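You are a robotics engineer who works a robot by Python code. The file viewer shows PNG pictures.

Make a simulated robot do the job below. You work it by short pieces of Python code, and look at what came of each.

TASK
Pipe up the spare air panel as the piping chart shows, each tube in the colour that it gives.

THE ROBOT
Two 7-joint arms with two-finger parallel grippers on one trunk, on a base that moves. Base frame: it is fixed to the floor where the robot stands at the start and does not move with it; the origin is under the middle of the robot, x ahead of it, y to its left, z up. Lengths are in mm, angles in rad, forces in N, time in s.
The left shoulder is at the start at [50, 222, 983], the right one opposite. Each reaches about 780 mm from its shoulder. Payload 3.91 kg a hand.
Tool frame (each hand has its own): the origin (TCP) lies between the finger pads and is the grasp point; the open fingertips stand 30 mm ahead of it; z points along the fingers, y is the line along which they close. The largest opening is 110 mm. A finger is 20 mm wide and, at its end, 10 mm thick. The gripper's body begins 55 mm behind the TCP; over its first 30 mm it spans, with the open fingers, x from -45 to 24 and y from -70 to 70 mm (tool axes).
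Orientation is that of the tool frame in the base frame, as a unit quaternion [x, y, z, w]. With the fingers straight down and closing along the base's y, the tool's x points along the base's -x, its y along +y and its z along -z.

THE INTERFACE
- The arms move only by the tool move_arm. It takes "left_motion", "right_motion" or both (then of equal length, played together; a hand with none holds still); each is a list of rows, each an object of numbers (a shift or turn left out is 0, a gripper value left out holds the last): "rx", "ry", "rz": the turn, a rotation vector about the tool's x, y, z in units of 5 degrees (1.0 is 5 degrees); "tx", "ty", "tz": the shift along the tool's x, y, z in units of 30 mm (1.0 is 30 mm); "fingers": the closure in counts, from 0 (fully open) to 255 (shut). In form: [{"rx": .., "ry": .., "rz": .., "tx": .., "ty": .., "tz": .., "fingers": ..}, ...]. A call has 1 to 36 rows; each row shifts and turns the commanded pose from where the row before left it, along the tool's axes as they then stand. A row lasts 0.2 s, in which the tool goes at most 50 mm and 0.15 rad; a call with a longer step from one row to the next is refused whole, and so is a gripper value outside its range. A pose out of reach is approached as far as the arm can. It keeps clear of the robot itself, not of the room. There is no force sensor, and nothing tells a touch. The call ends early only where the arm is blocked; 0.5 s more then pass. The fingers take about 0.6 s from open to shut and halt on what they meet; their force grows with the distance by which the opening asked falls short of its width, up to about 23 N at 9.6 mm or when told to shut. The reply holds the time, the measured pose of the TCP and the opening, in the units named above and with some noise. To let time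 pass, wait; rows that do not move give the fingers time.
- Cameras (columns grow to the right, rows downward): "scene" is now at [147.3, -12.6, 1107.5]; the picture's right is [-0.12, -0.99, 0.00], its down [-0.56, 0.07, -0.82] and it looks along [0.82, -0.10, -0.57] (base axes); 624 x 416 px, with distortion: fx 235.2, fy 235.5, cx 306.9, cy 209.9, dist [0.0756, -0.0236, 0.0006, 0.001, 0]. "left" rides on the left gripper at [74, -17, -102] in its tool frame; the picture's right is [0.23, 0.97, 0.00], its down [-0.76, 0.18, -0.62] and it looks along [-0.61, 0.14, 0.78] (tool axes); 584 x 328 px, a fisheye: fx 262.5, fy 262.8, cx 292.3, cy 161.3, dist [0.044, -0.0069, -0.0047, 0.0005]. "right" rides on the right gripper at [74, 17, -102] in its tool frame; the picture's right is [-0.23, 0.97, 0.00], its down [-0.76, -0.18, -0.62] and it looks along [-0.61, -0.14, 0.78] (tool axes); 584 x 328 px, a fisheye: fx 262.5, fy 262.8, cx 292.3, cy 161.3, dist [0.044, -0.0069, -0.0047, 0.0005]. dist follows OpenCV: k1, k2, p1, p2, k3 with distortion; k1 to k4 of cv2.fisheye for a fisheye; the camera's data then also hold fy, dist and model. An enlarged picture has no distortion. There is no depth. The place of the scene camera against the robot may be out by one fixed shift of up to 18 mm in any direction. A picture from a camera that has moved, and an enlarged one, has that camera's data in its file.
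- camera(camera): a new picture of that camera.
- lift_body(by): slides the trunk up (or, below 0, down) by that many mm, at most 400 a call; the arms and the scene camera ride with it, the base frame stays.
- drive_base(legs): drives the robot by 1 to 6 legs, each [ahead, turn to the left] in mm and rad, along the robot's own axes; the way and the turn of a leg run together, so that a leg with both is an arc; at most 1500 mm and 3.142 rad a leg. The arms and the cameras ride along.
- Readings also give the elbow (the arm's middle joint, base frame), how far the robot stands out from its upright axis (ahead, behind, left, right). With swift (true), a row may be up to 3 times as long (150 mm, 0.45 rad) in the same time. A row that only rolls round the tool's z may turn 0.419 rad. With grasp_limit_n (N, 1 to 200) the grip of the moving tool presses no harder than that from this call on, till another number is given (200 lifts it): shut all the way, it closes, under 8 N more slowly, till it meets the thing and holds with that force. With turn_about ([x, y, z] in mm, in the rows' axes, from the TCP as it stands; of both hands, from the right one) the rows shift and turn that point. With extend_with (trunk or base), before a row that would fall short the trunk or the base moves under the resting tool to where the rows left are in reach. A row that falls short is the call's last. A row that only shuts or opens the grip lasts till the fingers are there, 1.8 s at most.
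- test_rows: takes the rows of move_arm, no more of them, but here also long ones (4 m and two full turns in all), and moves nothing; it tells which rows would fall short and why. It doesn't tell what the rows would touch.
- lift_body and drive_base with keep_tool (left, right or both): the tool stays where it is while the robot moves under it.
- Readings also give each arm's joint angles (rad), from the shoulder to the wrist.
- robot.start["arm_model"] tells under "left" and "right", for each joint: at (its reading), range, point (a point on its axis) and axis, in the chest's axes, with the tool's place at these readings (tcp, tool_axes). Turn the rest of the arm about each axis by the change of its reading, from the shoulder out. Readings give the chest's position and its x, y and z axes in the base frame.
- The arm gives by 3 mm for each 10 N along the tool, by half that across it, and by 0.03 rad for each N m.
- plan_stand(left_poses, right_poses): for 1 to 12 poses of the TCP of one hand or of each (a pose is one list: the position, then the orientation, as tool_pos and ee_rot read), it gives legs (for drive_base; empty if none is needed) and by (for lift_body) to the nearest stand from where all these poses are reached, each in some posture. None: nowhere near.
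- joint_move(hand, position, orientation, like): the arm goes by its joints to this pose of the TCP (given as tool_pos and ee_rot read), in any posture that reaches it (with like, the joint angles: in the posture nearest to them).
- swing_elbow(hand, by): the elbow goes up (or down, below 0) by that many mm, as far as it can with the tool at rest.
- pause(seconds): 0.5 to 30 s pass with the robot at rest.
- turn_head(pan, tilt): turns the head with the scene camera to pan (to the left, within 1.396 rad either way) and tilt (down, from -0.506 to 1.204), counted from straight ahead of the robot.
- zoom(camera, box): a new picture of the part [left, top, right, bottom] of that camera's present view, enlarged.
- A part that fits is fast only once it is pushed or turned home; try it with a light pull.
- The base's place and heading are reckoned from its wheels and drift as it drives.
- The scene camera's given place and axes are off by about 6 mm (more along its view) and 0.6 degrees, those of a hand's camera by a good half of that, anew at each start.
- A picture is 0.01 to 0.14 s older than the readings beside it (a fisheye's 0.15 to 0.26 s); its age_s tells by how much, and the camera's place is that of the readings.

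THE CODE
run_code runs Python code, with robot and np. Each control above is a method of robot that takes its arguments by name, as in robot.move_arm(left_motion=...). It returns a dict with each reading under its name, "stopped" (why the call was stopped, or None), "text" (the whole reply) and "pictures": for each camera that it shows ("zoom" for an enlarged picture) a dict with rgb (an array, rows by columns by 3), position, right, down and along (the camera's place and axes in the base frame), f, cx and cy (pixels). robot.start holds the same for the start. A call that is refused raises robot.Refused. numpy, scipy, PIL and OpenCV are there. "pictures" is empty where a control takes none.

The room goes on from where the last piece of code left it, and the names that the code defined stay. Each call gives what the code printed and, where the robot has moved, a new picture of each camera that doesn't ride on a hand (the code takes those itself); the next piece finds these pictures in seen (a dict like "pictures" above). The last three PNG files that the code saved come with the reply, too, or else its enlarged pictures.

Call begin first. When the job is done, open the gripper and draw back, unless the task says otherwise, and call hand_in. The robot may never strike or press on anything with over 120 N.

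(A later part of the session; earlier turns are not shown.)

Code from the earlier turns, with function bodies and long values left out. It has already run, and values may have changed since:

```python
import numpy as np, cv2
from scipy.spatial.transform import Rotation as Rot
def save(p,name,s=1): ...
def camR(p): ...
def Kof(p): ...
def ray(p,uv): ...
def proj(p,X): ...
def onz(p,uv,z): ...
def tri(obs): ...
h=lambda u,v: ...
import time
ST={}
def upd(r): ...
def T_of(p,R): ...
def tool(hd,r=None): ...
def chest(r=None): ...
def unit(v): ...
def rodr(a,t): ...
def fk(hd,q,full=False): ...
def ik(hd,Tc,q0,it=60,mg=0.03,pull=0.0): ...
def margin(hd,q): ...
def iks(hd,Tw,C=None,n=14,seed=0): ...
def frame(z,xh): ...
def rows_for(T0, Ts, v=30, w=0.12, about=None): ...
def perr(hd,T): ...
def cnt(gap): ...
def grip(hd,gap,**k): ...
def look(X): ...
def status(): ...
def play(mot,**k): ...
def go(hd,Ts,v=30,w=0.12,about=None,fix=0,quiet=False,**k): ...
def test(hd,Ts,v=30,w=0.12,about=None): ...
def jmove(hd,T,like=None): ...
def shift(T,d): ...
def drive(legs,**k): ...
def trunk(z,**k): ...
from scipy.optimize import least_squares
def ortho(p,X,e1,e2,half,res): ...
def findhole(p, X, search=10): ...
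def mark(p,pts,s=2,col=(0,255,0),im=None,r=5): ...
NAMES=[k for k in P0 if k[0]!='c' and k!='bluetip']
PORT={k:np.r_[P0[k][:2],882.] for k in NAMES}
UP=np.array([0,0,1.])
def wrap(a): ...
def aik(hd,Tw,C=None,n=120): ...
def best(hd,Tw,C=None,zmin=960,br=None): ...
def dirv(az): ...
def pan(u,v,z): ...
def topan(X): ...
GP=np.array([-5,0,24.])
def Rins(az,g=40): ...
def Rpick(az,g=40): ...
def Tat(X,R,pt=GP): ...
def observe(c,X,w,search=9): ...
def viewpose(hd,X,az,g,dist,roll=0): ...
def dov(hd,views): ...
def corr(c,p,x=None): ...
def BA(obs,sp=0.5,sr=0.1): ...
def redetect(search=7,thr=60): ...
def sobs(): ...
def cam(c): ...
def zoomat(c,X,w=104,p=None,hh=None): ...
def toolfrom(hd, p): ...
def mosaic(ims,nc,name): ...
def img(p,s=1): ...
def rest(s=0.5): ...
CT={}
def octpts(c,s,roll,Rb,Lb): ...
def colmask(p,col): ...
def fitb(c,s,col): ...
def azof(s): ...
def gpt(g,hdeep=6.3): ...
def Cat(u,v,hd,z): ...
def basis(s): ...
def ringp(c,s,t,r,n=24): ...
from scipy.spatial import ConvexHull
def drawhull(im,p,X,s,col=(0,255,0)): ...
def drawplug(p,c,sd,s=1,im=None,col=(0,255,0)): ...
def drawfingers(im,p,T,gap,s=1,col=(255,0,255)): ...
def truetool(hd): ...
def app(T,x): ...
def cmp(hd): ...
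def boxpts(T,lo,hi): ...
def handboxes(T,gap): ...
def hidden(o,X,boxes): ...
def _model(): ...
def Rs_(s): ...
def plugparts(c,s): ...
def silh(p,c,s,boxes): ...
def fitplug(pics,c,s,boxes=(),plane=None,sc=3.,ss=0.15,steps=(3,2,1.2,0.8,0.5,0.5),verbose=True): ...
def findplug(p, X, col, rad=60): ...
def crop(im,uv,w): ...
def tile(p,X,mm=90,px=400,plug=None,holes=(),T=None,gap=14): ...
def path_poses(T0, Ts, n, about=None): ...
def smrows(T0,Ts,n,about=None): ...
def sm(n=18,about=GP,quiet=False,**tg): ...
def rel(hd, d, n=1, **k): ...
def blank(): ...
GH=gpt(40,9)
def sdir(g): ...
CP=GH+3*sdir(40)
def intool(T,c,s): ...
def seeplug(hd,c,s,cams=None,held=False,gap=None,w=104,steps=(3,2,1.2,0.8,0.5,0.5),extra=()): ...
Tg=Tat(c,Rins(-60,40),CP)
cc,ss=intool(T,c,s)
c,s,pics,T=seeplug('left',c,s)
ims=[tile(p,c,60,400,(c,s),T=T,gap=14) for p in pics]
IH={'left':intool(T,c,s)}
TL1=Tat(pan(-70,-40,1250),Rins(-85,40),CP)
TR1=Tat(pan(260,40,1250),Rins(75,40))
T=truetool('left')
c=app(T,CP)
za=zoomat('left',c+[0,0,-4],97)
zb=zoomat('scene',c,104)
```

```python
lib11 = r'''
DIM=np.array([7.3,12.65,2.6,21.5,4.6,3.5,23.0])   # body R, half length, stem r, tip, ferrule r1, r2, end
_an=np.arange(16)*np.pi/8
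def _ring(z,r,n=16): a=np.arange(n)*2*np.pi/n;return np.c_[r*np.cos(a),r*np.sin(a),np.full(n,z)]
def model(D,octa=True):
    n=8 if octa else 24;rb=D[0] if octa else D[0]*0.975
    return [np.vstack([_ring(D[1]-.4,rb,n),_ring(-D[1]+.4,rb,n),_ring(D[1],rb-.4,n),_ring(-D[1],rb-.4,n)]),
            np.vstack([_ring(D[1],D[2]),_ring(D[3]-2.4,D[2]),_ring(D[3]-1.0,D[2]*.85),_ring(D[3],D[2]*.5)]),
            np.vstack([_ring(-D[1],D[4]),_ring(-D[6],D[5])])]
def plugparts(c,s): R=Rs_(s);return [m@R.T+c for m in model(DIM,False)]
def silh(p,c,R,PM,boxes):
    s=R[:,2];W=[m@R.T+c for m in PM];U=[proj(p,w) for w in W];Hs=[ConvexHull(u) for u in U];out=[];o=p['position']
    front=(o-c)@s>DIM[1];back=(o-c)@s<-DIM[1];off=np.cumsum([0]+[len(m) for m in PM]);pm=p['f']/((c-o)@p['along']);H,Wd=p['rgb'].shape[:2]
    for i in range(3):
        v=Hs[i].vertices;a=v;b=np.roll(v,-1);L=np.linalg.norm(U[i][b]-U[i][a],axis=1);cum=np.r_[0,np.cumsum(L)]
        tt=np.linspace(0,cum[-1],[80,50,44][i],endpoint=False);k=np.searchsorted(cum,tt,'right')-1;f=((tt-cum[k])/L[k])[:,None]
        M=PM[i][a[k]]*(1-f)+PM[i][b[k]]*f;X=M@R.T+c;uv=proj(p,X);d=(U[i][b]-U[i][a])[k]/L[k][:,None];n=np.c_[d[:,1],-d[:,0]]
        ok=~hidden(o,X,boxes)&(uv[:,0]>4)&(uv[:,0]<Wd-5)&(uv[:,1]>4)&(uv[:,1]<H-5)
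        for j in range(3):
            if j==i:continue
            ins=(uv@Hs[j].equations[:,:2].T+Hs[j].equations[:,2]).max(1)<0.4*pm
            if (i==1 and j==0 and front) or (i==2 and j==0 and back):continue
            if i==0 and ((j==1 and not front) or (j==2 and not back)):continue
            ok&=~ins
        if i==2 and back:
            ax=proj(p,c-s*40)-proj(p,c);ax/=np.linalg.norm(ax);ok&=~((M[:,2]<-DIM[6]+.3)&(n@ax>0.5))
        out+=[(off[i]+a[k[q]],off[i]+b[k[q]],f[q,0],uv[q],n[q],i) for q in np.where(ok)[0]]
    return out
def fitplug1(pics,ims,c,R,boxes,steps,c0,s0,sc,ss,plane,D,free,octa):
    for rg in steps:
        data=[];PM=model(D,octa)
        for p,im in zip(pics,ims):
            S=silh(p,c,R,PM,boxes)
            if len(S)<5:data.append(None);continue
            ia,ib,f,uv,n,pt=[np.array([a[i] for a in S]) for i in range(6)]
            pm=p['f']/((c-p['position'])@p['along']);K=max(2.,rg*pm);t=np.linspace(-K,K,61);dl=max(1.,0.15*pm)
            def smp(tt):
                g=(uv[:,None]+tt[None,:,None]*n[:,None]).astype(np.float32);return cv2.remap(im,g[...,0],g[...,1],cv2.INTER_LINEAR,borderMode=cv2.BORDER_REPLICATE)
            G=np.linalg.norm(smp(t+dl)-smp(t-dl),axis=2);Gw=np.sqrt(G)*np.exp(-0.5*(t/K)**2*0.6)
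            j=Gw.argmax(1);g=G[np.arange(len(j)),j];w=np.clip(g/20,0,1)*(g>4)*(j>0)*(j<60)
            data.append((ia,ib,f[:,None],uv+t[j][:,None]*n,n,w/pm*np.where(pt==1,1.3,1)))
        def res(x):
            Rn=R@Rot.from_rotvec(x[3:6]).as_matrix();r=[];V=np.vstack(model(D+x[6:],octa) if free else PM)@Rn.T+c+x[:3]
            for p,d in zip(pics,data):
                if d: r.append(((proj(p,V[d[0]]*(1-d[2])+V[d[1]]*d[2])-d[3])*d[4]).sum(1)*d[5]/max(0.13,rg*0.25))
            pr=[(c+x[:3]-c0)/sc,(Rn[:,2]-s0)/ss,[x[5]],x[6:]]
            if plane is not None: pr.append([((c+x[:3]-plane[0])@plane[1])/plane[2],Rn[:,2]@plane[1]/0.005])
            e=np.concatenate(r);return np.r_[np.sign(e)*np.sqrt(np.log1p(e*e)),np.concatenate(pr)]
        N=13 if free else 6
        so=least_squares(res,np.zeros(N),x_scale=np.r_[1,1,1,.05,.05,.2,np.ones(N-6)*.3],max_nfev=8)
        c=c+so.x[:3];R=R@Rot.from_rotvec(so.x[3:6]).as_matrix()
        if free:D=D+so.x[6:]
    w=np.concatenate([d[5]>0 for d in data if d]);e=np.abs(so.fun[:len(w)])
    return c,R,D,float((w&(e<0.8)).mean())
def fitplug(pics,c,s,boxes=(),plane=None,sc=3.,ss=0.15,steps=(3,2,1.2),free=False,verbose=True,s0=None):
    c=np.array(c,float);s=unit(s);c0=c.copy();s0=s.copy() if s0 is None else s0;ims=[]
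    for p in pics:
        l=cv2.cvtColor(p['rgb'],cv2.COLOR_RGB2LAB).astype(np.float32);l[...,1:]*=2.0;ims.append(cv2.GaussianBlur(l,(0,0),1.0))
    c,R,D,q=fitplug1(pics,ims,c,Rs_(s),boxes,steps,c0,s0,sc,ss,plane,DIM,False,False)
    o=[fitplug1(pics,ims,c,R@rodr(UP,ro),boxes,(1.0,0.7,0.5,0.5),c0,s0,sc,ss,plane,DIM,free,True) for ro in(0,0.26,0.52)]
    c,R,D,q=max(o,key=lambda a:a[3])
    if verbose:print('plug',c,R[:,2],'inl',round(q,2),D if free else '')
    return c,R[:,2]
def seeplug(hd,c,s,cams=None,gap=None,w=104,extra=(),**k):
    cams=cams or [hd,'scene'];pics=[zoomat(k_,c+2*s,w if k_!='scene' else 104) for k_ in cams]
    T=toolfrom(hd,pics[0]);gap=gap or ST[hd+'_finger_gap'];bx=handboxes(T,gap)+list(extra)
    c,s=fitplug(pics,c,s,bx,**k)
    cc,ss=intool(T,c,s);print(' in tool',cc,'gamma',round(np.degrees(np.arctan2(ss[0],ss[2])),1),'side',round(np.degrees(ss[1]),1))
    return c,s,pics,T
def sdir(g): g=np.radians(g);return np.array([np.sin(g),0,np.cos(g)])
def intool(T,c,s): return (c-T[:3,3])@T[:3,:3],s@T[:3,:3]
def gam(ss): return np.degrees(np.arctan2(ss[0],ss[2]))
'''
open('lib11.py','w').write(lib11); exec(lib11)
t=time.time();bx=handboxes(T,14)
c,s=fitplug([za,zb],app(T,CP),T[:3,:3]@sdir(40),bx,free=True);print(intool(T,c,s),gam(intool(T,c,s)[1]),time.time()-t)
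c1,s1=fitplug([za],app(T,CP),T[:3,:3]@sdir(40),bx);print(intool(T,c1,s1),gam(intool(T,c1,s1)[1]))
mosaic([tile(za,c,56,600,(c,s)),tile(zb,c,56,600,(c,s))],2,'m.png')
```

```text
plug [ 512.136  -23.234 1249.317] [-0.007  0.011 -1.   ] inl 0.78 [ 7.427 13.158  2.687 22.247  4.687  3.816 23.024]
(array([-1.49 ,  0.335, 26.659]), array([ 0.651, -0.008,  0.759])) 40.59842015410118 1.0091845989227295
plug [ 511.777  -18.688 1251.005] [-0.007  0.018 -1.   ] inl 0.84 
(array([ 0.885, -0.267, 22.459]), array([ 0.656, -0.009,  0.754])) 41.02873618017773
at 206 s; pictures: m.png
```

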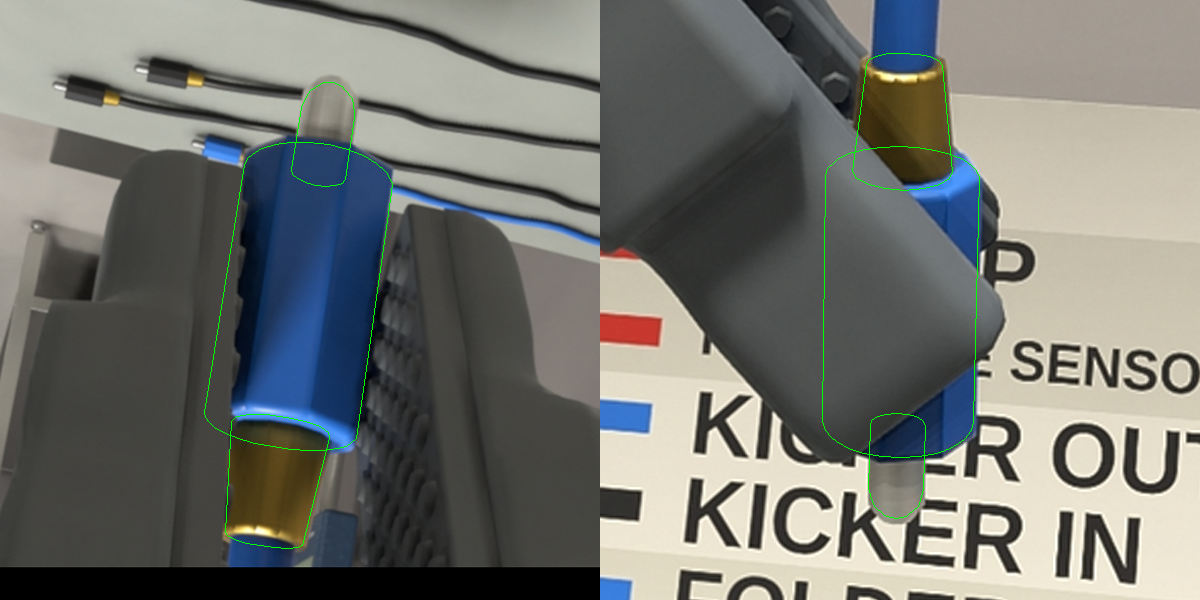

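```python
DIM=np.array([7.45,13.1,2.68,22.2,4.7,3.8,23.0])
c,s=fitplug([za,zb],c,s,bx,free=True,steps=(1.5,))
c,s=fitplug([za,zb],c,s,bx);print(intool(T,c,s),gam(intool(T,c,s)[1]));IH['left']=intool(T,c,s)
c1,s1=fitplug([za],app(T,CP),T[:3,:3]@sdir(40),bx);print(intool(T,c1,s1),gam(intool(T,c1,s1)[1]))
TL2=Tat(pan(30,-20,1350),Rins(-90,20),CP);TR2=Tat(pan(156,-20,968),Rins(90,82),np.array([0,0,24.5]))
print(best('left',TL2,br=-1),best('right',TR2,br=-1,zmin=900))
print(test('left',TL2),test('right',TR2))
```

```text
plug [ 512.135  -23.234 1249.316] [-0.007  0.011 -1.   ] inl 0.77 [ 7.413 13.166  2.689 22.252  4.699  3.816 23.027]
plug [ 512.126  -23.226 1249.316] [-0.007  0.011 -1.   ] inl 0.79 
(array([-1.484,  0.324, 26.654]), array([ 0.651, -0.008,  0.759])) 40.625191500345146
plug [ 512.126  -23.285 1249.258] [-0.007  0.017 -1.   ] inl 0.85 
(array([-1.492,  0.327, 26.737]), array([ 0.655, -0.008,  0.755])) 40.944806729961606
(array([ 2.396,  0.013, -1.732,  0.857,  2.522, -1.7  , -0.576]), np.float64(0.3071102909783423), array([ 391.043,  169.824, 1422.358])) (array([ 0.301,  0.794, -0.3  ,  1.466,  2.26 , -1.442, -1.542]), np.float64(0.5654326021399227), array([ 181.823, -443.993, 1008.221]))
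every row is in reach every row is in reach
at 206 s; pictures: scene
```

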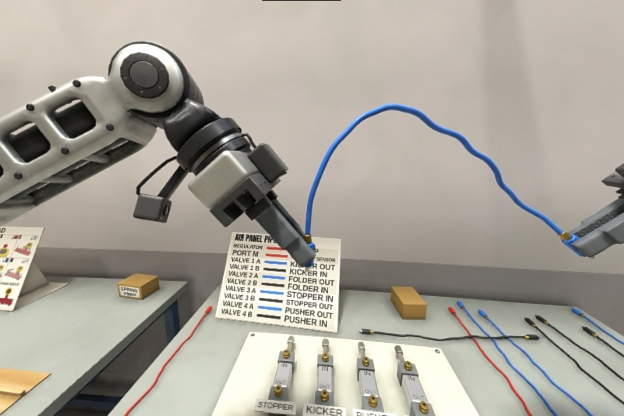

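```python
sm(28,left=TL2,right=TR2);look(pan(100,-20,1130));rest(1);status()
```

```text
left err [-1.646 -0.171  0.42 ] 0.46 q [2.161, -0.01, -1.199, 0.86, 2.025, -1.885, -0.408]
right err [ 0.669  0.759 -0.39 ] 0.63 q [0.695, 1.087, -1.054, 1.463, 2.754, -1.22, -1.85]
left [ 519.2 -114.3 1372.4] z [-0.046 -0.336 -0.941] x [ 0.121  0.933 -0.339] gap 13.9 q [2.161, -0.01, -1.199, 0.86, 2.026, -1.885, -0.408] el [426.7, 157.3, 1380.5]
right [ 494.9 -275.   971.8] z [ 0.131  0.982 -0.139] x [-0.026 -0.137 -0.99 ] gap 13.9 q [0.696, 1.087, -1.056, 1.464, 2.754, -1.218, -1.85] el [200.5, -494.1, 1097.1]
base [109.5, 0.5, -0.137] chest [110.7, 0.3, 1206.0] trunk [-447.0, 35.0] clock 214.6
at 215 s; pictures: scene
```

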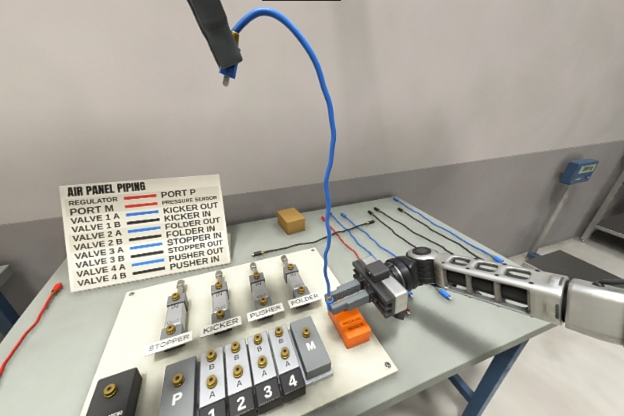

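```python
c=app(tool('right'),[0,0,24.5])
grip('right',24);rest(1)
ims=[]
for i in range(3):
    z=zoomat('right',c,110);ims.append(tile(z,c,90,300));rest(0.5)
z=zoomat('scene',c,104);ims.append(tile(z,c,120,300))
mosaic(ims,4,'m.png')
```

```text
at 219 s; pictures: scene, m.png
```

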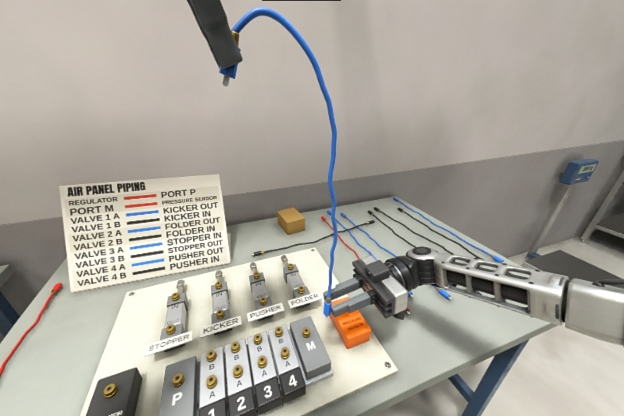

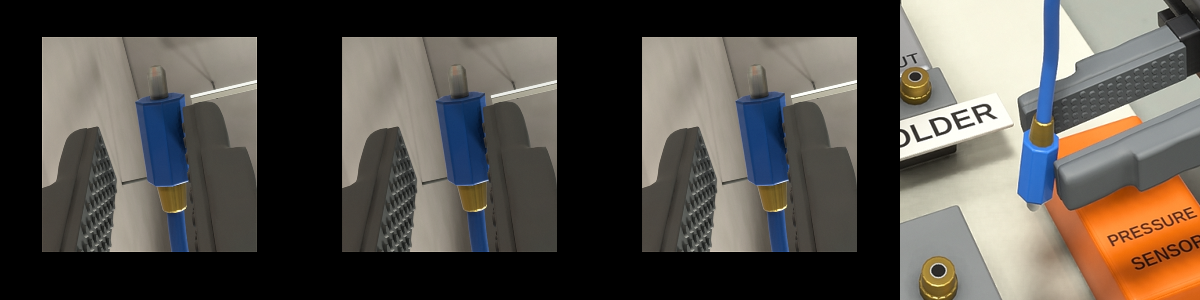

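```python
def slowgrip(hd,gap,n=8):
    g0=ST[hd+'_finger_gap'];play({hd:[{'fingers':round(cnt(g))} for g in np.linspace(g0,gap,n+1)[1:]]})
slowgrip('right',54,10)
c0=c+[0,0,-5]+dirv(90)*8+dirv(180)*8
sm(18,right=Tat(c0-dirv(90)*10,Rins(90,40),CP),about=CP);rest(1)
ims=[]
for i in range(3):
    z=zoomat('right',c0,130);ims.append(tile(z,c0,90,300));rest(0.5)
z2=zoomat('scene',c0,104);ims.append(tile(z2,c0,120,300))
mosaic(ims,4,'m.png')
```

```text
right err [ 1.265 -0.518 -0.85 ] 0.4 q [0.974, 1.171, -1.105, 1.843, 1.941, -1.166, -1.091]
at 227 s; pictures: scene, m.png
```

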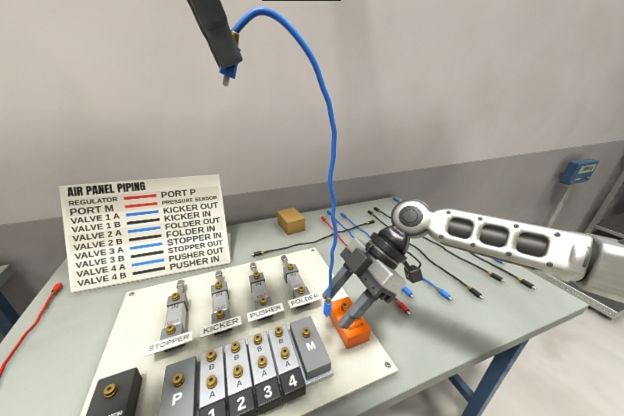

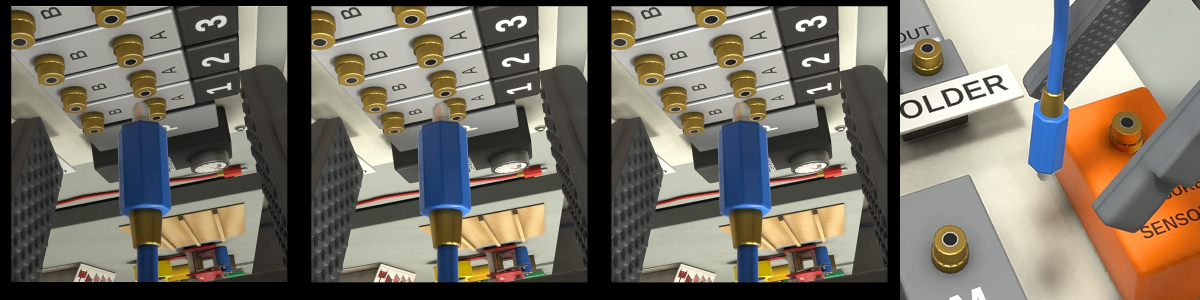

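```python
lib12 = r'''
def colmap(p,col):
    im=cv2.GaussianBlur(p['rgb'].astype(np.float32),(0,0),1);R,G,B=im[...,0],im[...,1],im[...,2]
    if col=='b':m=np.clip(((B-R)/(B+R+1)-0.15)/0.15,0,1)
    elif col=='r':m=np.clip(((R-G)/(R+G+1)-0.25)/0.15,0,1)*np.clip((0.3-(G-B)/(G+B+1))/0.1,0,1)
    elif col=='k':m=np.clip((85-im.max(2))/35,0,1)*np.clip((0.25-(im.max(2)-im.min(2))/(im.max(2)+1))/0.1,0,1)
    else:m=np.clip(((G-B)/(G+B+1)-0.15)/0.15,0,1)*(R>G)*(R<1.6*G)
    return m.astype(np.float32)
def coarse(p,c,s,col,rad=30,boxes=()):
    pm=p['f']/((c-p['position'])@p['along']);u0=proj(p,c);k=min(1.,2.5/pm);n=int(34*pm*k)
    def msk(X):
        uv=(proj(p,X)-u0)*k+n;m=np.zeros((2*n+1,2*n+1),np.uint8);cv2.fillConvexPoly(m,cv2.convexHull(np.round(uv*16).astype(np.int32)),1,shift=4);return m.astype(np.float32)
    b,st,f=[msk(X) for X in plugparts(c,s)];f=f*(1-b);al=np.maximum(np.maximum(b,f),st)
    r=max(1,int(2.5*pm*k));ring=cv2.dilate(al,np.ones((2*r+1,2*r+1)))-al;ringf=(cv2.dilate(f,np.ones((2*r+1,2*r+1)))-f)
    rs=lambda m:cv2.resize(m,None,fx=k,fy=k,interpolation=cv2.INTER_AREA)
    A,Br=rs(colmap(p,col)),rs(colmap(p,'y'));F=lambda a,m:cv2.filter2D(a,-1,m/max(m.sum(),1),borderType=cv2.BORDER_CONSTANT)
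    sc=F(A,b)-0.6*F(A,ring)+1.0*(F(Br,f)-F(Br,ringf))-0.5*F(Br,b)
    yy,xx=np.mgrid[:sc.shape[0],:sc.shape[1]];d=np.hypot((xx+.5)/k-.5-u0[0],(yy+.5)/k-.5-u0[1])/pm
    sc=sc-0.15*(d/rad)**2;sc[d>rad]=-9;i,j=np.unravel_index(sc.argmax(),sc.shape)
    return (np.array([j,i])+.5)/k-.5,float(sc[i,j])
def locate(hd,c,s,col,rad=30,w=130,cams=None,**k):
    cams=cams or [hd,'scene'];pics=[zoomat(k_,c+2*s,w if k_!='scene' else 104) for k_ in cams]
    o=[coarse(p,c,s,col,rad) for p in pics];T=toolfrom(hd,pics[0])
    if len(pics)>1:X,e=tri([(p,a[0]) for p,a in zip(pics,o)])
    else:X=pics[0]['position']+ray(pics[0],o[0][0])*np.linalg.norm(c-pics[0]['position']);e=0
    print('coarse',X-c,e,[round(a[1],2) for a in o])
    c,s=fitplug(pics,X,s,handboxes(T,ST[hd+'_finger_gap']),**k)
    cc,ss=intool(T,c,s);print(' in tool',cc,'gamma',round(gam(ss),1),'side',round(np.degrees(ss[1]),1))
    return c,s,pics,T
def inhand(hd,cc=None,ss=None,sc=3.):
    cc=IH[hd][0] if cc is None else cc;ss=IH[hd][1] if ss is None else ss
    p=cam(hd);T=toolfrom(hd,p);c=app(T,cc);s=T[:3,:3]@ss;z=zoomat(hd,c,104,p);T=toolfrom(hd,z)
    c,s=fitplug([z],app(T,cc),T[:3,:3]@ss,handboxes(T,14),plane=(T[:3,3],T[:3,1],0.7),sc=sc,verbose=False,steps=(2,1.2))
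    cc,ss=intool(T,c,s);print(hd,'in hand',cc,'gamma',round(gam(ss),1));IH[hd]=(cc,ss)
    return tile(z,c,56,400,(c,s))
def shiftrot(hd,T,T1,n=4):
    # the move from T (as seen) to T1, applied to the commanded pose
    return play({hd:rows_for(T,path_poses(T,[T1],n,GP),48,0.14)})
'''
open('lib12.py','w').write(lib12); exec(lib12)
c,s,pics,T=locate('right',c0,-UP,'b')
ims=[tile(p,c,70,400,(c,s)) for p in pics]
shiftrot('right',T,Tat(c,Rins(90,40),CP),8);slowgrip('right',30,3);rest()
c,s,pics,T=locate('right',c,s,'b',8,104,cams=['right'])
ims+=[tile(p,c,70,400,(c,s)) for p in pics];mosaic(ims,3,'m.png')
```

```text
coarse [ 3.01  -0.379  2.515] [2.0, 2.0] [1.41, 1.28]
plug [ 494.082 -242.447  969.039] [-0.075  0.109 -0.991] inl 0.6 
 in tool [-13.765  -5.039  28.535] gamma 34.3 side 5.1
coarse [-0.233 -1.041 -2.896] 0 [1.57]
plug [ 492.558 -249.888  970.193] [-0.075  0.089 -0.993] inl 0.55 
 in tool [ 1.493  1.628 19.619] gamma 35.6 side 5.0
at 231 s; pictures: scene, m.png
```

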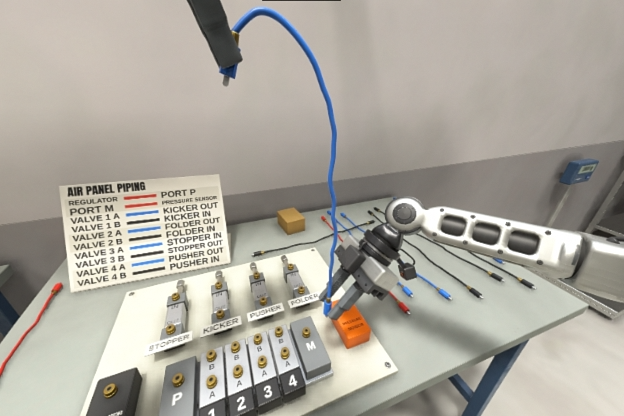

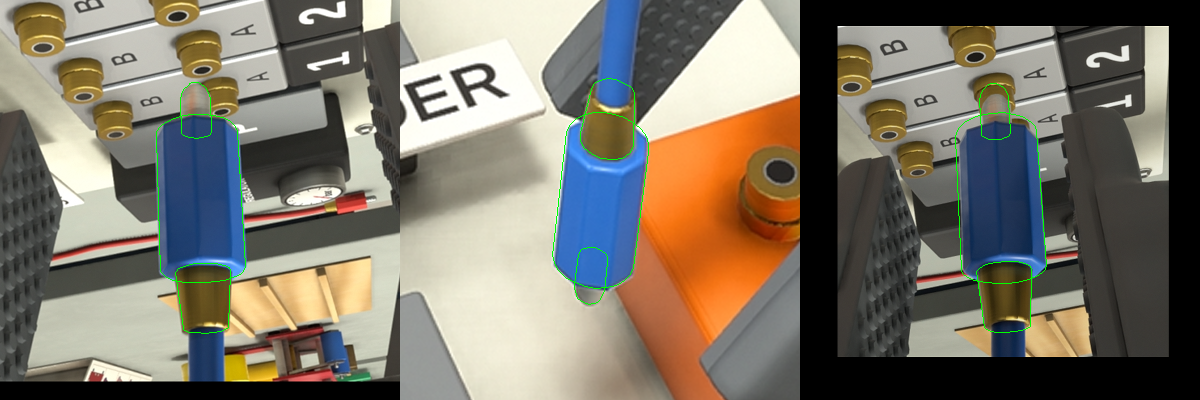

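```python
src=open('lib11.py').read()
src=src.replace("DIM=np.array([7.3,12.65,2.6,21.5,4.6,3.5,23.0])","DIM=np.array([7.43,13.15,2.68,22.23,4.7,3.8,23.0])")
src=src.replace("G=np.linalg.norm(smp(t+dl)-smp(t-dl),axis=2);Gw=np.sqrt(G)*np.exp(-0.5*(t/K)**2*0.6)",
"""G=np.linalg.norm((smp(t+dl)-smp(t-dl))[...,:3],axis=2);a_,b_=smp(t-0.6*pm)[...,3:],smp(t+0.6*pm)[...,3:];ch=np.where(pt==0,0,1)[:,None,None]
            a_=np.take_along_axis(a_,ch,2)[...,0];b_=np.take_along_axis(b_,ch,2)[...,0];cw=np.where(pt[:,None]==1,1,(0.1+a_)*(1.25-b_))
            Gw=np.sqrt(G)*np.exp(-0.5*(t/K)**2*0.6)*cw""")
src=src.replace("w=np.clip(g/20,0,1)*(g>4)*(j>0)*(j<60)","w=np.clip(g/20,0,1)*(g>4)*(j>0)*(j<60)*np.clip(cw[np.arange(len(j)),j]*1.5,0,1)")
src=src.replace("ims.append(cv2.GaussianBlur(l,(0,0),1.0))","ims.append(np.dstack([cv2.GaussianBlur(l,(0,0),1.0),colmap(p,COL),colmap(p,'y')]))")
src=src.replace("return cv2.remap(im,g[...,0],g[...,1],cv2.INTER_LINEAR,borderMode=cv2.BORDER_REPLICATE)","return np.dstack([cv2.remap(np.ascontiguousarray(im[...,a:b]),g[...,0],g[...,1],cv2.INTER_LINEAR,borderMode=cv2.BORDER_REPLICATE) for a,b in((0,3),(3,5))])")
src+='''
def rotto(a,b):
    a=unit(a);b=unit(b);x=np.cross(a,b);n=np.linalg.norm(x)
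    return np.eye(3) if n<1e-9 else rodr(x/n,np.arctan2(n,a@b))
'''
open('lib11.py','w').write(src);exec(src);COL='b'
c1,s1=fitplug(pics,c,s,handboxes(T,30));print(intool(T,c1,s1))
c,s,pics,T=locate('right',c1,s1,'b',8,104)
ims=[tile(p,c,70,400,(c,s)) for p in pics]
shiftrot('right',T,Tat(c,rotto(-UP,s)@Rins(90,40),CP),6);rest()
print(grip('right',0));rest()
IH['right']=(CP,sdir(40));ims.append(inhand('right'));mosaic(ims,3,'m.png')
```

```text
plug [ 494.025 -244.05   968.722] [-0.073  0.116 -0.991] inl 0.74 
(array([-2.143,  0.988, 24.595]), array([0.557, 0.089, 0.826]))
coarse [-0.352  3.421 -4.455] [1.1, 1.1] [1.55, 1.14]
plug [ 494.43  -242.701  968.134] [-0.077  0.103 -0.992] inl 0.66 
 in tool [-2.831  0.774 25.941] gamma 34.8 side 5.3
13.7
right in hand [-2.4   -1.234 24.508] gamma 39.8
at 233 s; pictures: scene, m.png
```

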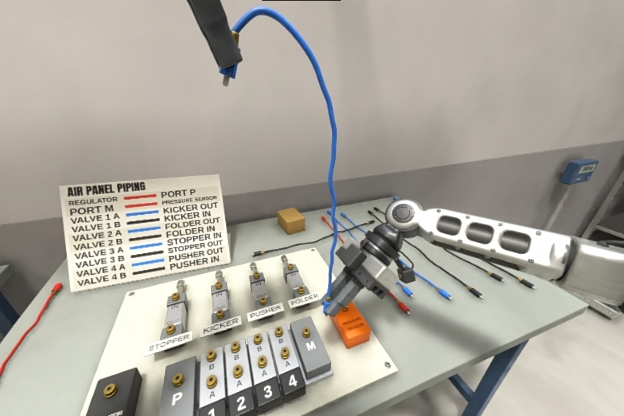

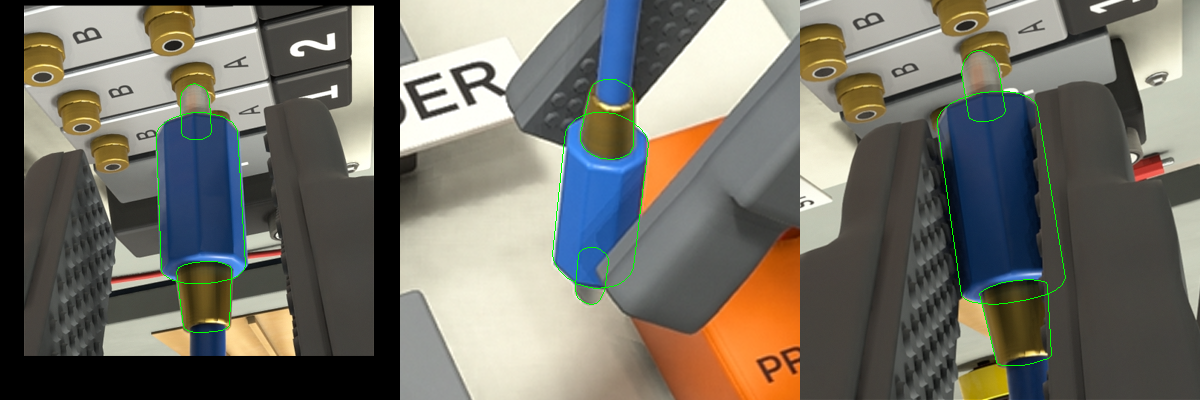

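```python
M=np.linalg.inv(CT['right']);M[1,3]+=1.2;CT['right']=np.linalg.inv(M);IH['right']=(IH['right'][0]+[0,1.2,0],IH['right'][1])
lib13 = r'''
DONE={}
def Tins(hd,X,az,hgt):
    # tool pose with the held plug upright and its tip hgt above X
    cc,ss=IH[hd];R=Rins(az,gam(ss));R=rotto(R@ss,-UP)@R
    return Tat(np.array(X)+UP*(hgt+DIM[3]),R,cc)
def pnp(hd,pics,search=3.5,thr=50,sp=0.9,boxes=(),plug=None):
    # correct the camera's place against the free port holes that it sees
    obs=[]
    for p in pics:
        for k in NAMES:
            if k in DONE:continue
            d=p['position']-PORT[k]
            if d[2]/np.linalg.norm(d)<0.26:continue
            rim=ringp(PORT[k],UP,0,4.5,8)
            if hidden(p['position'],rim,boxes).any():continue
            if plug is not None:
                u=proj(p,rim);bad=False
                for X in plugparts(*plug):
                    E=ConvexHull(proj(p,X)).equations;bad|=((u@E[:,:2].T+E[:,2]).max(1)<0).any()
                if bad:continue
            f=findhole(p,PORT[k],search)
            if f and f[1]>thr:obs.append((p,k,f[0]))
    def mv(p,x):
        q=dict(p);q['position']=p['position']+x[:3];R=Rot.from_rotvec(x[3:]).as_matrix()@camR(p);q['right'],q['down'],q['along']=R.T;return q
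    def res(x):
        r=[(proj(mv(p,x),PORT[k])-uv)/(0.16*p['f']/((PORT[k]-p['position'])@p['along'])+0.3) for p,k,uv in obs]
        e=np.concatenate(r) if r else np.zeros(0)
        return np.r_[np.sign(e)*np.sqrt(4*np.log1p(e*e/4)),x[:3]/[sp,sp,0.7],x[3:]/0.002]
    so=least_squares(res,np.zeros(6),x_scale=[1,1,1,.003,.003,.003]);x=so.x
    print(' pnp',[k for p,k,uv in obs],x[:3],np.degrees(x[3:]),'rms',round(float(np.sqrt((so.fun**2).mean())),2))
    return [mv(p,x) for p in pics],x,[k for p,k,uv in obs]
def measure(hd,k,search=3.5,refit=True,sp=0.9):
    cc,ss=IH[hd];p=cam(hd);T=toolfrom(hd,p);c=app(T,cc);s=T[:3,:3]@ss
    z=zoomat(hd,c+s*8,110,p);zw=zoomat(hd,c+s*20,240,p);T=toolfrom(hd,z);bx=handboxes(T,14);c=app(T,cc);s=T[:3,:3]@ss
    if refit:
        c,s=fitplug([z],c,s,bx,plane=(T[:3,3],T[:3,1],0.7),sc=0.7,ss=0.04,verbose=False,steps=(1.5,))
        c2,s2=intool(T,c,s);print(' in hand',c2,round(gam(s2),1),'moved',c2-cc);cc,ss=c2,s2;IH[hd]=(cc,ss)
    (z,zw),x,ks=pnp(hd,[z,zw],search,boxes=bx,plug=(c,s),sp=sp)
    D=Rot.from_rotvec(x[3:]).as_matrix();o=z['position'];T=T_of(o+D@(T[:3,3]-(o-x[:3])),D@T[:3,:3])
    c=app(T,cc);s=T[:3,:3]@ss;tip=c+s*DIM[3];e=tip-PORT[k]
    print(' tip-port',e,'tilt',np.degrees(s[:2]),'target seen',k in ks)
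    return dict(T=T,c=c,s=s,e=e,z=z,zw=zw,ks=ks,im=tile(z,tip-s*8,60,400,(c,s),[PORT[k]]))
'''
open('lib13.py','w').write(lib13); exec(lib13)
Ta=Tins('left',PORT['KO'],-70,8)
print(best('left',Ta,br=-1))
sm(30,left=[Tins('left',PORT['KO']+[-60,80,0],-80,300),Tins('left',PORT['KO'],-70,150),Tins('left',PORT['KO'],-70,40)],right=Tins('right',pan(170,-30,864),70,110))
sm(8,left=Ta);look(PORT['KO']);rest()
m=measure('left','KO');zs=zoomat('scene',PORT['KO'],104)
mosaic([m['im'],tile(zs,PORT['KO']+UP*15,80,400,(m['c'],m['s']),[PORT['KO']]),img(m['zw']).resize((400,400))],3,'m.png')
```

```text
(array([ 1.264,  0.451, -1.568,  1.247,  1.731, -0.727, -0.61 ]), np.float64(0.8519475438733903), array([ 467.137,  288.033, 1122.381]))
left err [ 0.244  2.865 -2.211] 0.12 q [1.23, 0.466, -1.407, 1.306, 1.613, -0.853, -0.538]
right err [ 0.536 -0.248  0.714] 0.64 q [0.983, 1.335, -1.08, 2.059, 1.824, -0.976, -0.667]
left err [-0.056 -0.635  1.289] 0.09 q [1.166, 0.447, -1.405, 1.25, 1.606, -0.812, -0.602]
 in hand [-1.537  0.328 26.848] 41.1 moved [-0.053  0.004  0.194]
 pnp ['KO', 'KO', 'KI'] [ 0.572  1.016 -0.843] [0.075 0.005 0.034] rms 0.56
 tip-port [-0.223  0.534  6.555] tilt [-0.054  0.266] target seen True
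at 243 s; pictures: scene, m.png
```

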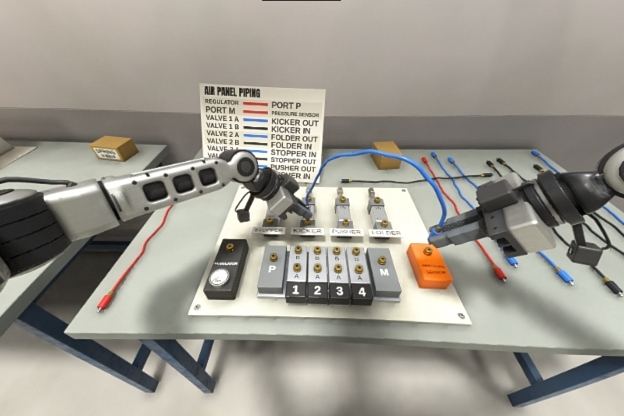

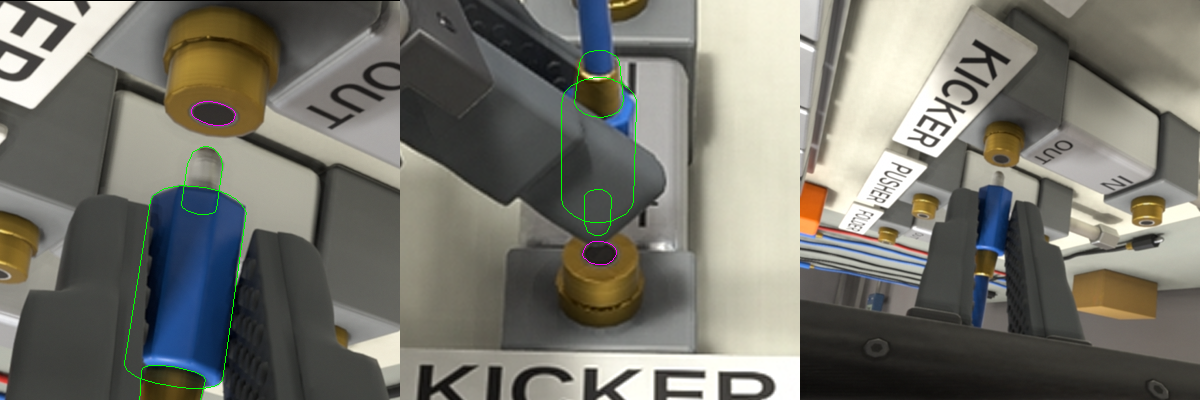

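```python
def step(hd,k,m,hgt,n=2,lat=True):
    d=np.r_[-m['e'][:2]*lat,hgt-m['e'][2]];rel(hd,d,n);rest();return measure(hd,k)
ims=[]
m=step('left','KO',m,2);ims.append(m['im'])
m=step('left','KO',m,-4,3);ims.append(m['im']);print(ST['left_tool_pos'])
mosaic(ims,3,'m.png')
```

```text
in hand [-1.521  0.321 26.781] 41.0 moved [ 0.016 -0.008 -0.068]
 pnp ['KI'] [-0.424 -0.194 -0.261] [ 0.014  0.026 -0.025] rms 0.27
 tip-port [-0.44   0.964  1.552] tilt [-0.103  0.251] target seen False
 in hand [-1.459  0.304 26.667] 40.7 moved [ 0.061 -0.017 -0.113]
 pnp ['KI'] [-0.797 -0.536 -0.295] [ 0.009  0.036 -0.054] rms 0.47
 tip-port [-0.361  0.293 -1.572] tilt [-0.138 -0.034] target seen False
[673.0, -52.5, 903.6]
at 246 s; pictures: scene, m.png
```

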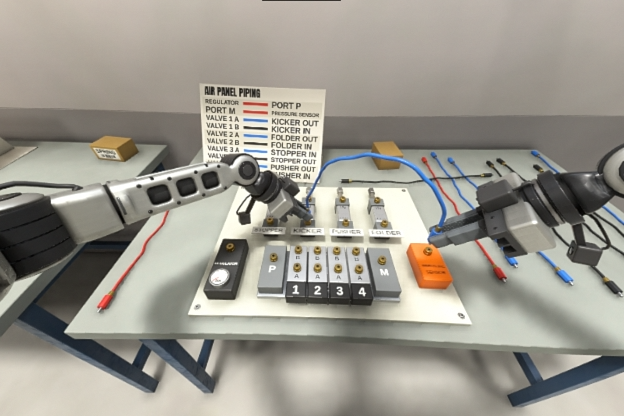

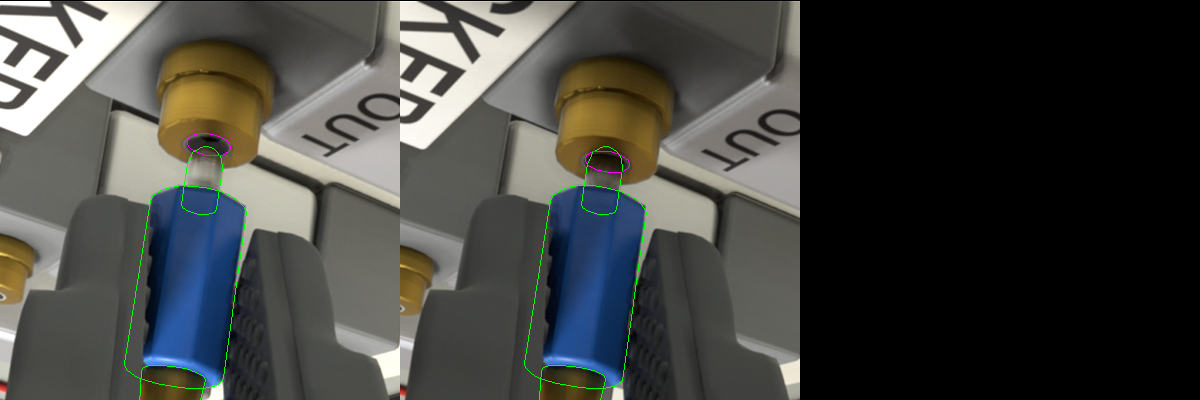

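```python
ims=[]
for i in range(3):
    rel('left',[0,0,-3],2);rest();m=measure('left','KO');ims.append(m['im']);print(ST['left_tool_pos'])
mosaic(ims,3,'m.png')
```

```text
in hand [-1.506  0.307 26.915] 42.1 moved [-0.047  0.003  0.247]
 pnp ['KI'] [-0.533  0.041 -0.718] [ 0.05   0.058 -0.02 ] rms 0.51
 tip-port [-0.703  0.674 -3.063] tilt [-0.412  1.028] target seen False
[671.8, -50.6, 901.4]
 in hand [-1.504  0.287 26.831] 41.4 moved [ 0.001 -0.02  -0.084]
 pnp [] [0. 0. 0.] [0. 0. 0.] rms 0.0
 tip-port [-0.5   -0.882 -2.908] tilt [-0.108  0.268] target seen False
[671.6, -51.7, 901.1]
 in hand [-1.425  0.287 26.739] 41.6 moved [ 0.08  -0.001 -0.092]
 pnp ['KI'] [-0.026  0.016 -0.055] [ 0.004  0.004 -0.   ] rms 0.04
 tip-port [-0.604  0.355 -4.768] tilt [-0.17   0.369] target seen False
[672.7, -51.8, 900.1]
at 249 s; pictures: scene, m.png
```

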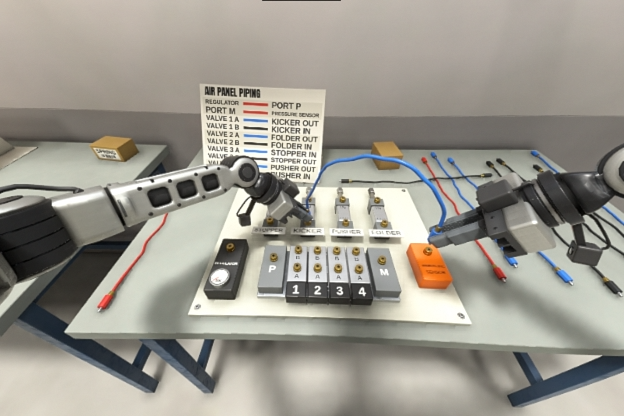

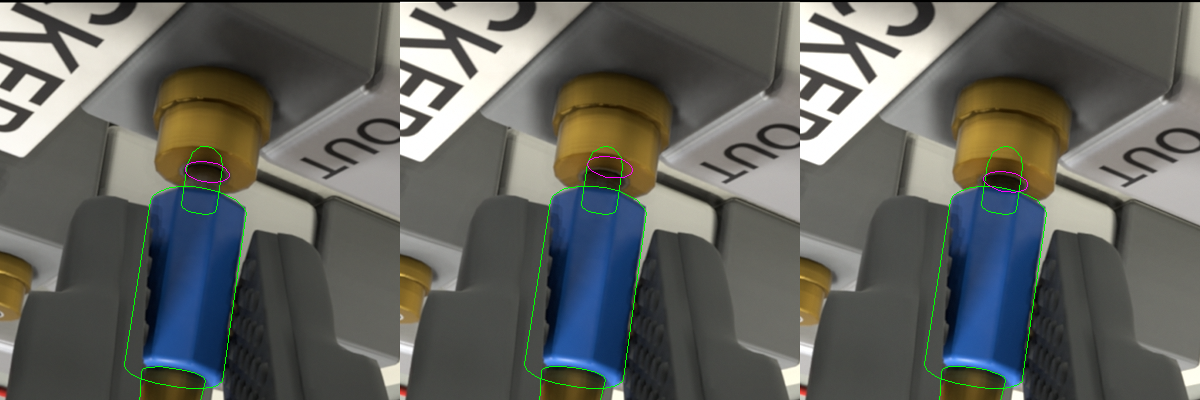

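```python
ims=[]
r=robot.move_arm(left_motion=[{'tx':0.0}]);upd(r);print(r['left_tool_pos'],r['left_joint angles'])
rel('left',[0,0,-6],3);print(ST['text'][:60],ST['left_joint angles']);rest();m=measure('left','KO');ims.append(m['im']);print(ST['left_tool_pos'])
zs=zoomat('scene',PORT['KO'],104);ims.append(tile(zs,PORT['KO']+UP*15,80,400))
zr=zoomat('right',PORT['KO'],97);ims.append(img(zr).resize((400,400)))
mosaic(ims,3,'m.png')
```

```text
[672.7, -51.8, 900.1] [1.136, 0.435, -1.395, 1.218, 1.609, -0.794, -0.641]
clock: 250.3
left_tool_pos: [672.1, -51.4, 896.0]
left_ee_ro [1.127, 0.426, -1.391, 1.201, 1.614, -0.792, -0.658]
 in hand [-1.344  0.293 26.951] 43.3 moved [0.081 0.006 0.212]
 pnp ['KI'] [-1.101 -0.622 -0.63 ] [ 0.032  0.061 -0.071] rms 0.69
 tip-port [-0.137  0.687 -9.655] tilt [-0.795  1.838] target seen False
[672.1, -51.4, 895.9]
at 251 s; pictures: scene, m.png
```

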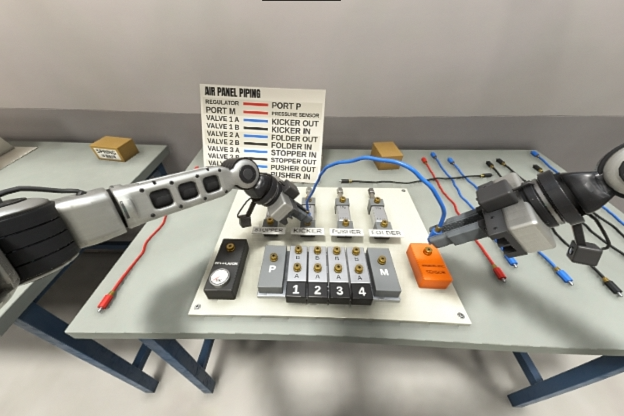

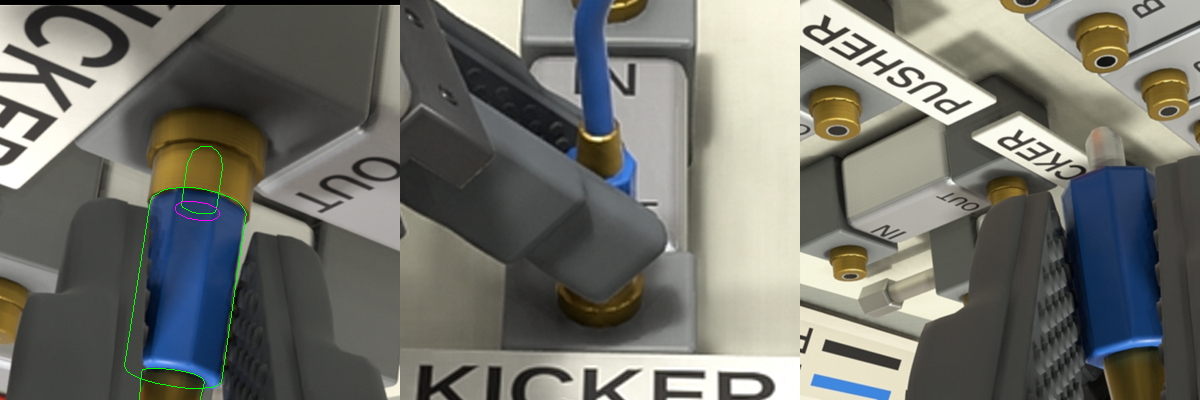

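```python
def shot(hd):
    cc,ss=IH[hd];p=cam(hd);T=toolfrom(hd,p);z=zoomat(hd,app(T,cc+ss*8),110,p);T=toolfrom(hd,z);return tile(z,app(T,cc+ss*14),45,400)
def dshift(a,b,box):
    f=lambda im:cv2.cvtColor(np.array(im.crop(box)),cv2.COLOR_RGB2GRAY).astype(np.float32)
    A,B=f(a),f(b);return np.array(cv2.phaseCorrelate(A,B,cv2.createHanningWindow(A.shape[::-1],cv2.CV_32F))[0])*45/400
ims=[shot('left')]
for d in(-5,3,-5):
    rel('left',[0,0,d],3);rest();ims.append(shot('left'));print(d,ST['left_tool_pos'],'port',dshift(ims[0],ims[-1],(90,30,330,170)),'plug',dshift(ims[0],ims[-1],(100,190,300,400)))
mosaic(ims,4,'m.png')
```

```text
-5 [672.0, -51.1, 895.7] port [-0.043  0.049] plug [-0.003 -0.004]
3 [672.1, -51.3, 895.8] port [-0.06   0.028] plug [-0.005  0.002]
-5 [672.1, -51.4, 895.5] port [-0.111  0.058] plug [0.006 0.   ]
at 255 s; pictures: scene, m.png
```

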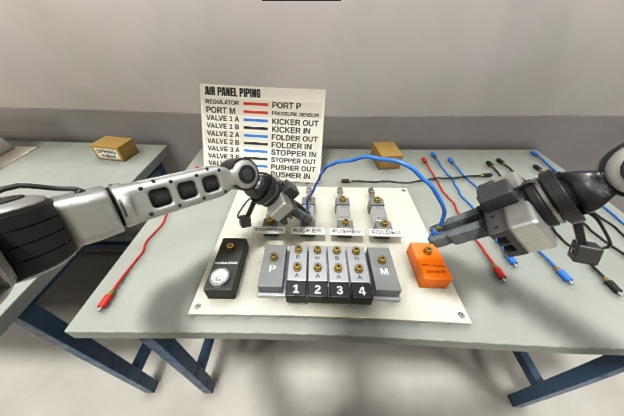

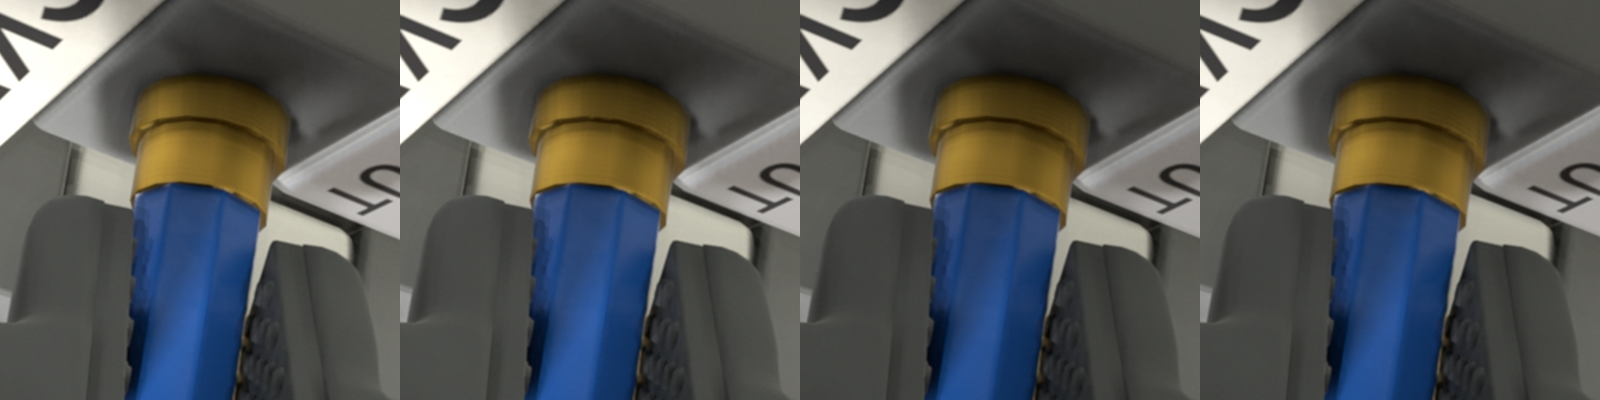

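```python
rel('left',[0,0,1.5],1);print(ST['left_tool_pos'])
grip('left',24);rest();print(ST['left_tool_pos'])
ims=[shot('left')];DONE['KO']='b'
T=tool('left');T1=shift(T,-T[:3,2]*25-dirv(-70)*15);T2=shift(T1,-dirv(-70)*110+UP*60)
sm(8,left=T1);zl=zoomat('left',PORT['KO']+UP*15,110);ims.append(tile(zl,PORT['KO']+UP*15,70,400));sm(10,left=T2)
zs=zoomat('scene',PORT['KO'],104);ims.append(tile(zs,PORT['KO']+UP*15,80,400));mosaic(ims,3,'m.png')
```

```text
[672.1, -51.4, 895.5]
[672.3, -50.8, 882.2]
left err [-0.094  0.621  0.217] 0.0 q [1.141, 0.534, -1.412, 1.309, 1.637, -0.794, -0.648]
left err [-0.347 -0.743 -0.683] 0.15 q [1.162, 0.895, -1.326, 1.597, 1.756, -0.908, -0.716]
at 260 s; pictures: scene, m.png
```

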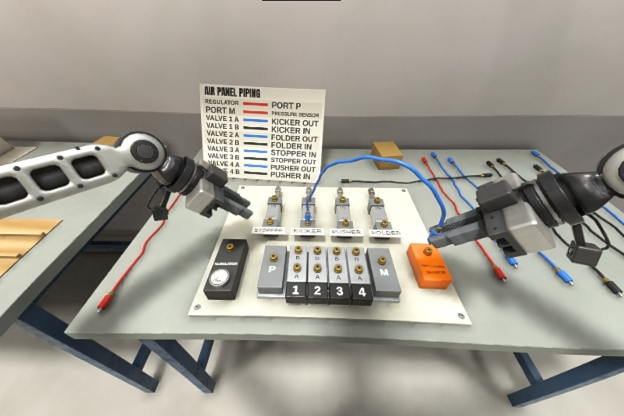

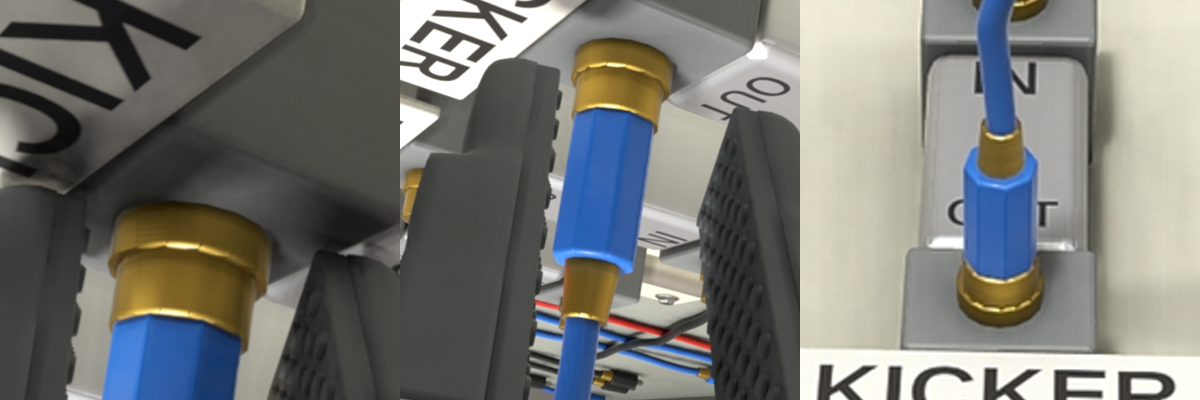

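```python
PARKL=Tat(pan(-330,0,1080),Rins(-60,40),CP)
Ta=Tins('right',PORT['1A'],55,10);print(best('right',Ta,br=-1))
sm(14,left=PARKL)
sm(24,right=[Tins('right',pan(0,-60,864),60,100),Tins('right',PORT['1A'],55,40)])
sm(8,right=Ta);look(PORT['1B']+UP*60);rest(1)
m=measure('right','1A');zs=zoomat('scene',PORT['1B']+UP*80,240)
mosaic([m['im'],img(zs)],3,'m.png');save(cam('left'),'l.png')
```

```text
(array([ 1.427,  0.513, -1.927,  1.956,  0.718, -0.697,  0.891]), np.float64(0.5573510040445515), array([ 373.966, -392.404, 1161.283]))
left err [1.103 1.328 0.067] 0.29 q [1.267, 1.454, -1.117, 1.904, 1.995, -1.155, -0.661]
right err [-0.935  0.84   0.901] 0.56 q [0.955, 0.545, -1.3, 2.005, 0.775, -1.084, 0.447]
right err [ 0.365 -0.26  -0.099] 0.38 q [0.897, 0.545, -1.325, 1.96, 0.726, -1.007, 0.419]
 in hand [-2.272  0.057 24.382] 40.4 moved [ 0.128  0.091 -0.126]
 pnp ['1A', '1B', '1A', '2A', '1B', '2B'] [ 0.113 -0.437 -0.758] [-0.026  0.058 -0.01 ] rms 0.36
 tip-port [-0.028 -0.913  9.372] tilt [-0.398 -0.087] target seen True
at 272 s; pictures: scene, m.png, l.png
```

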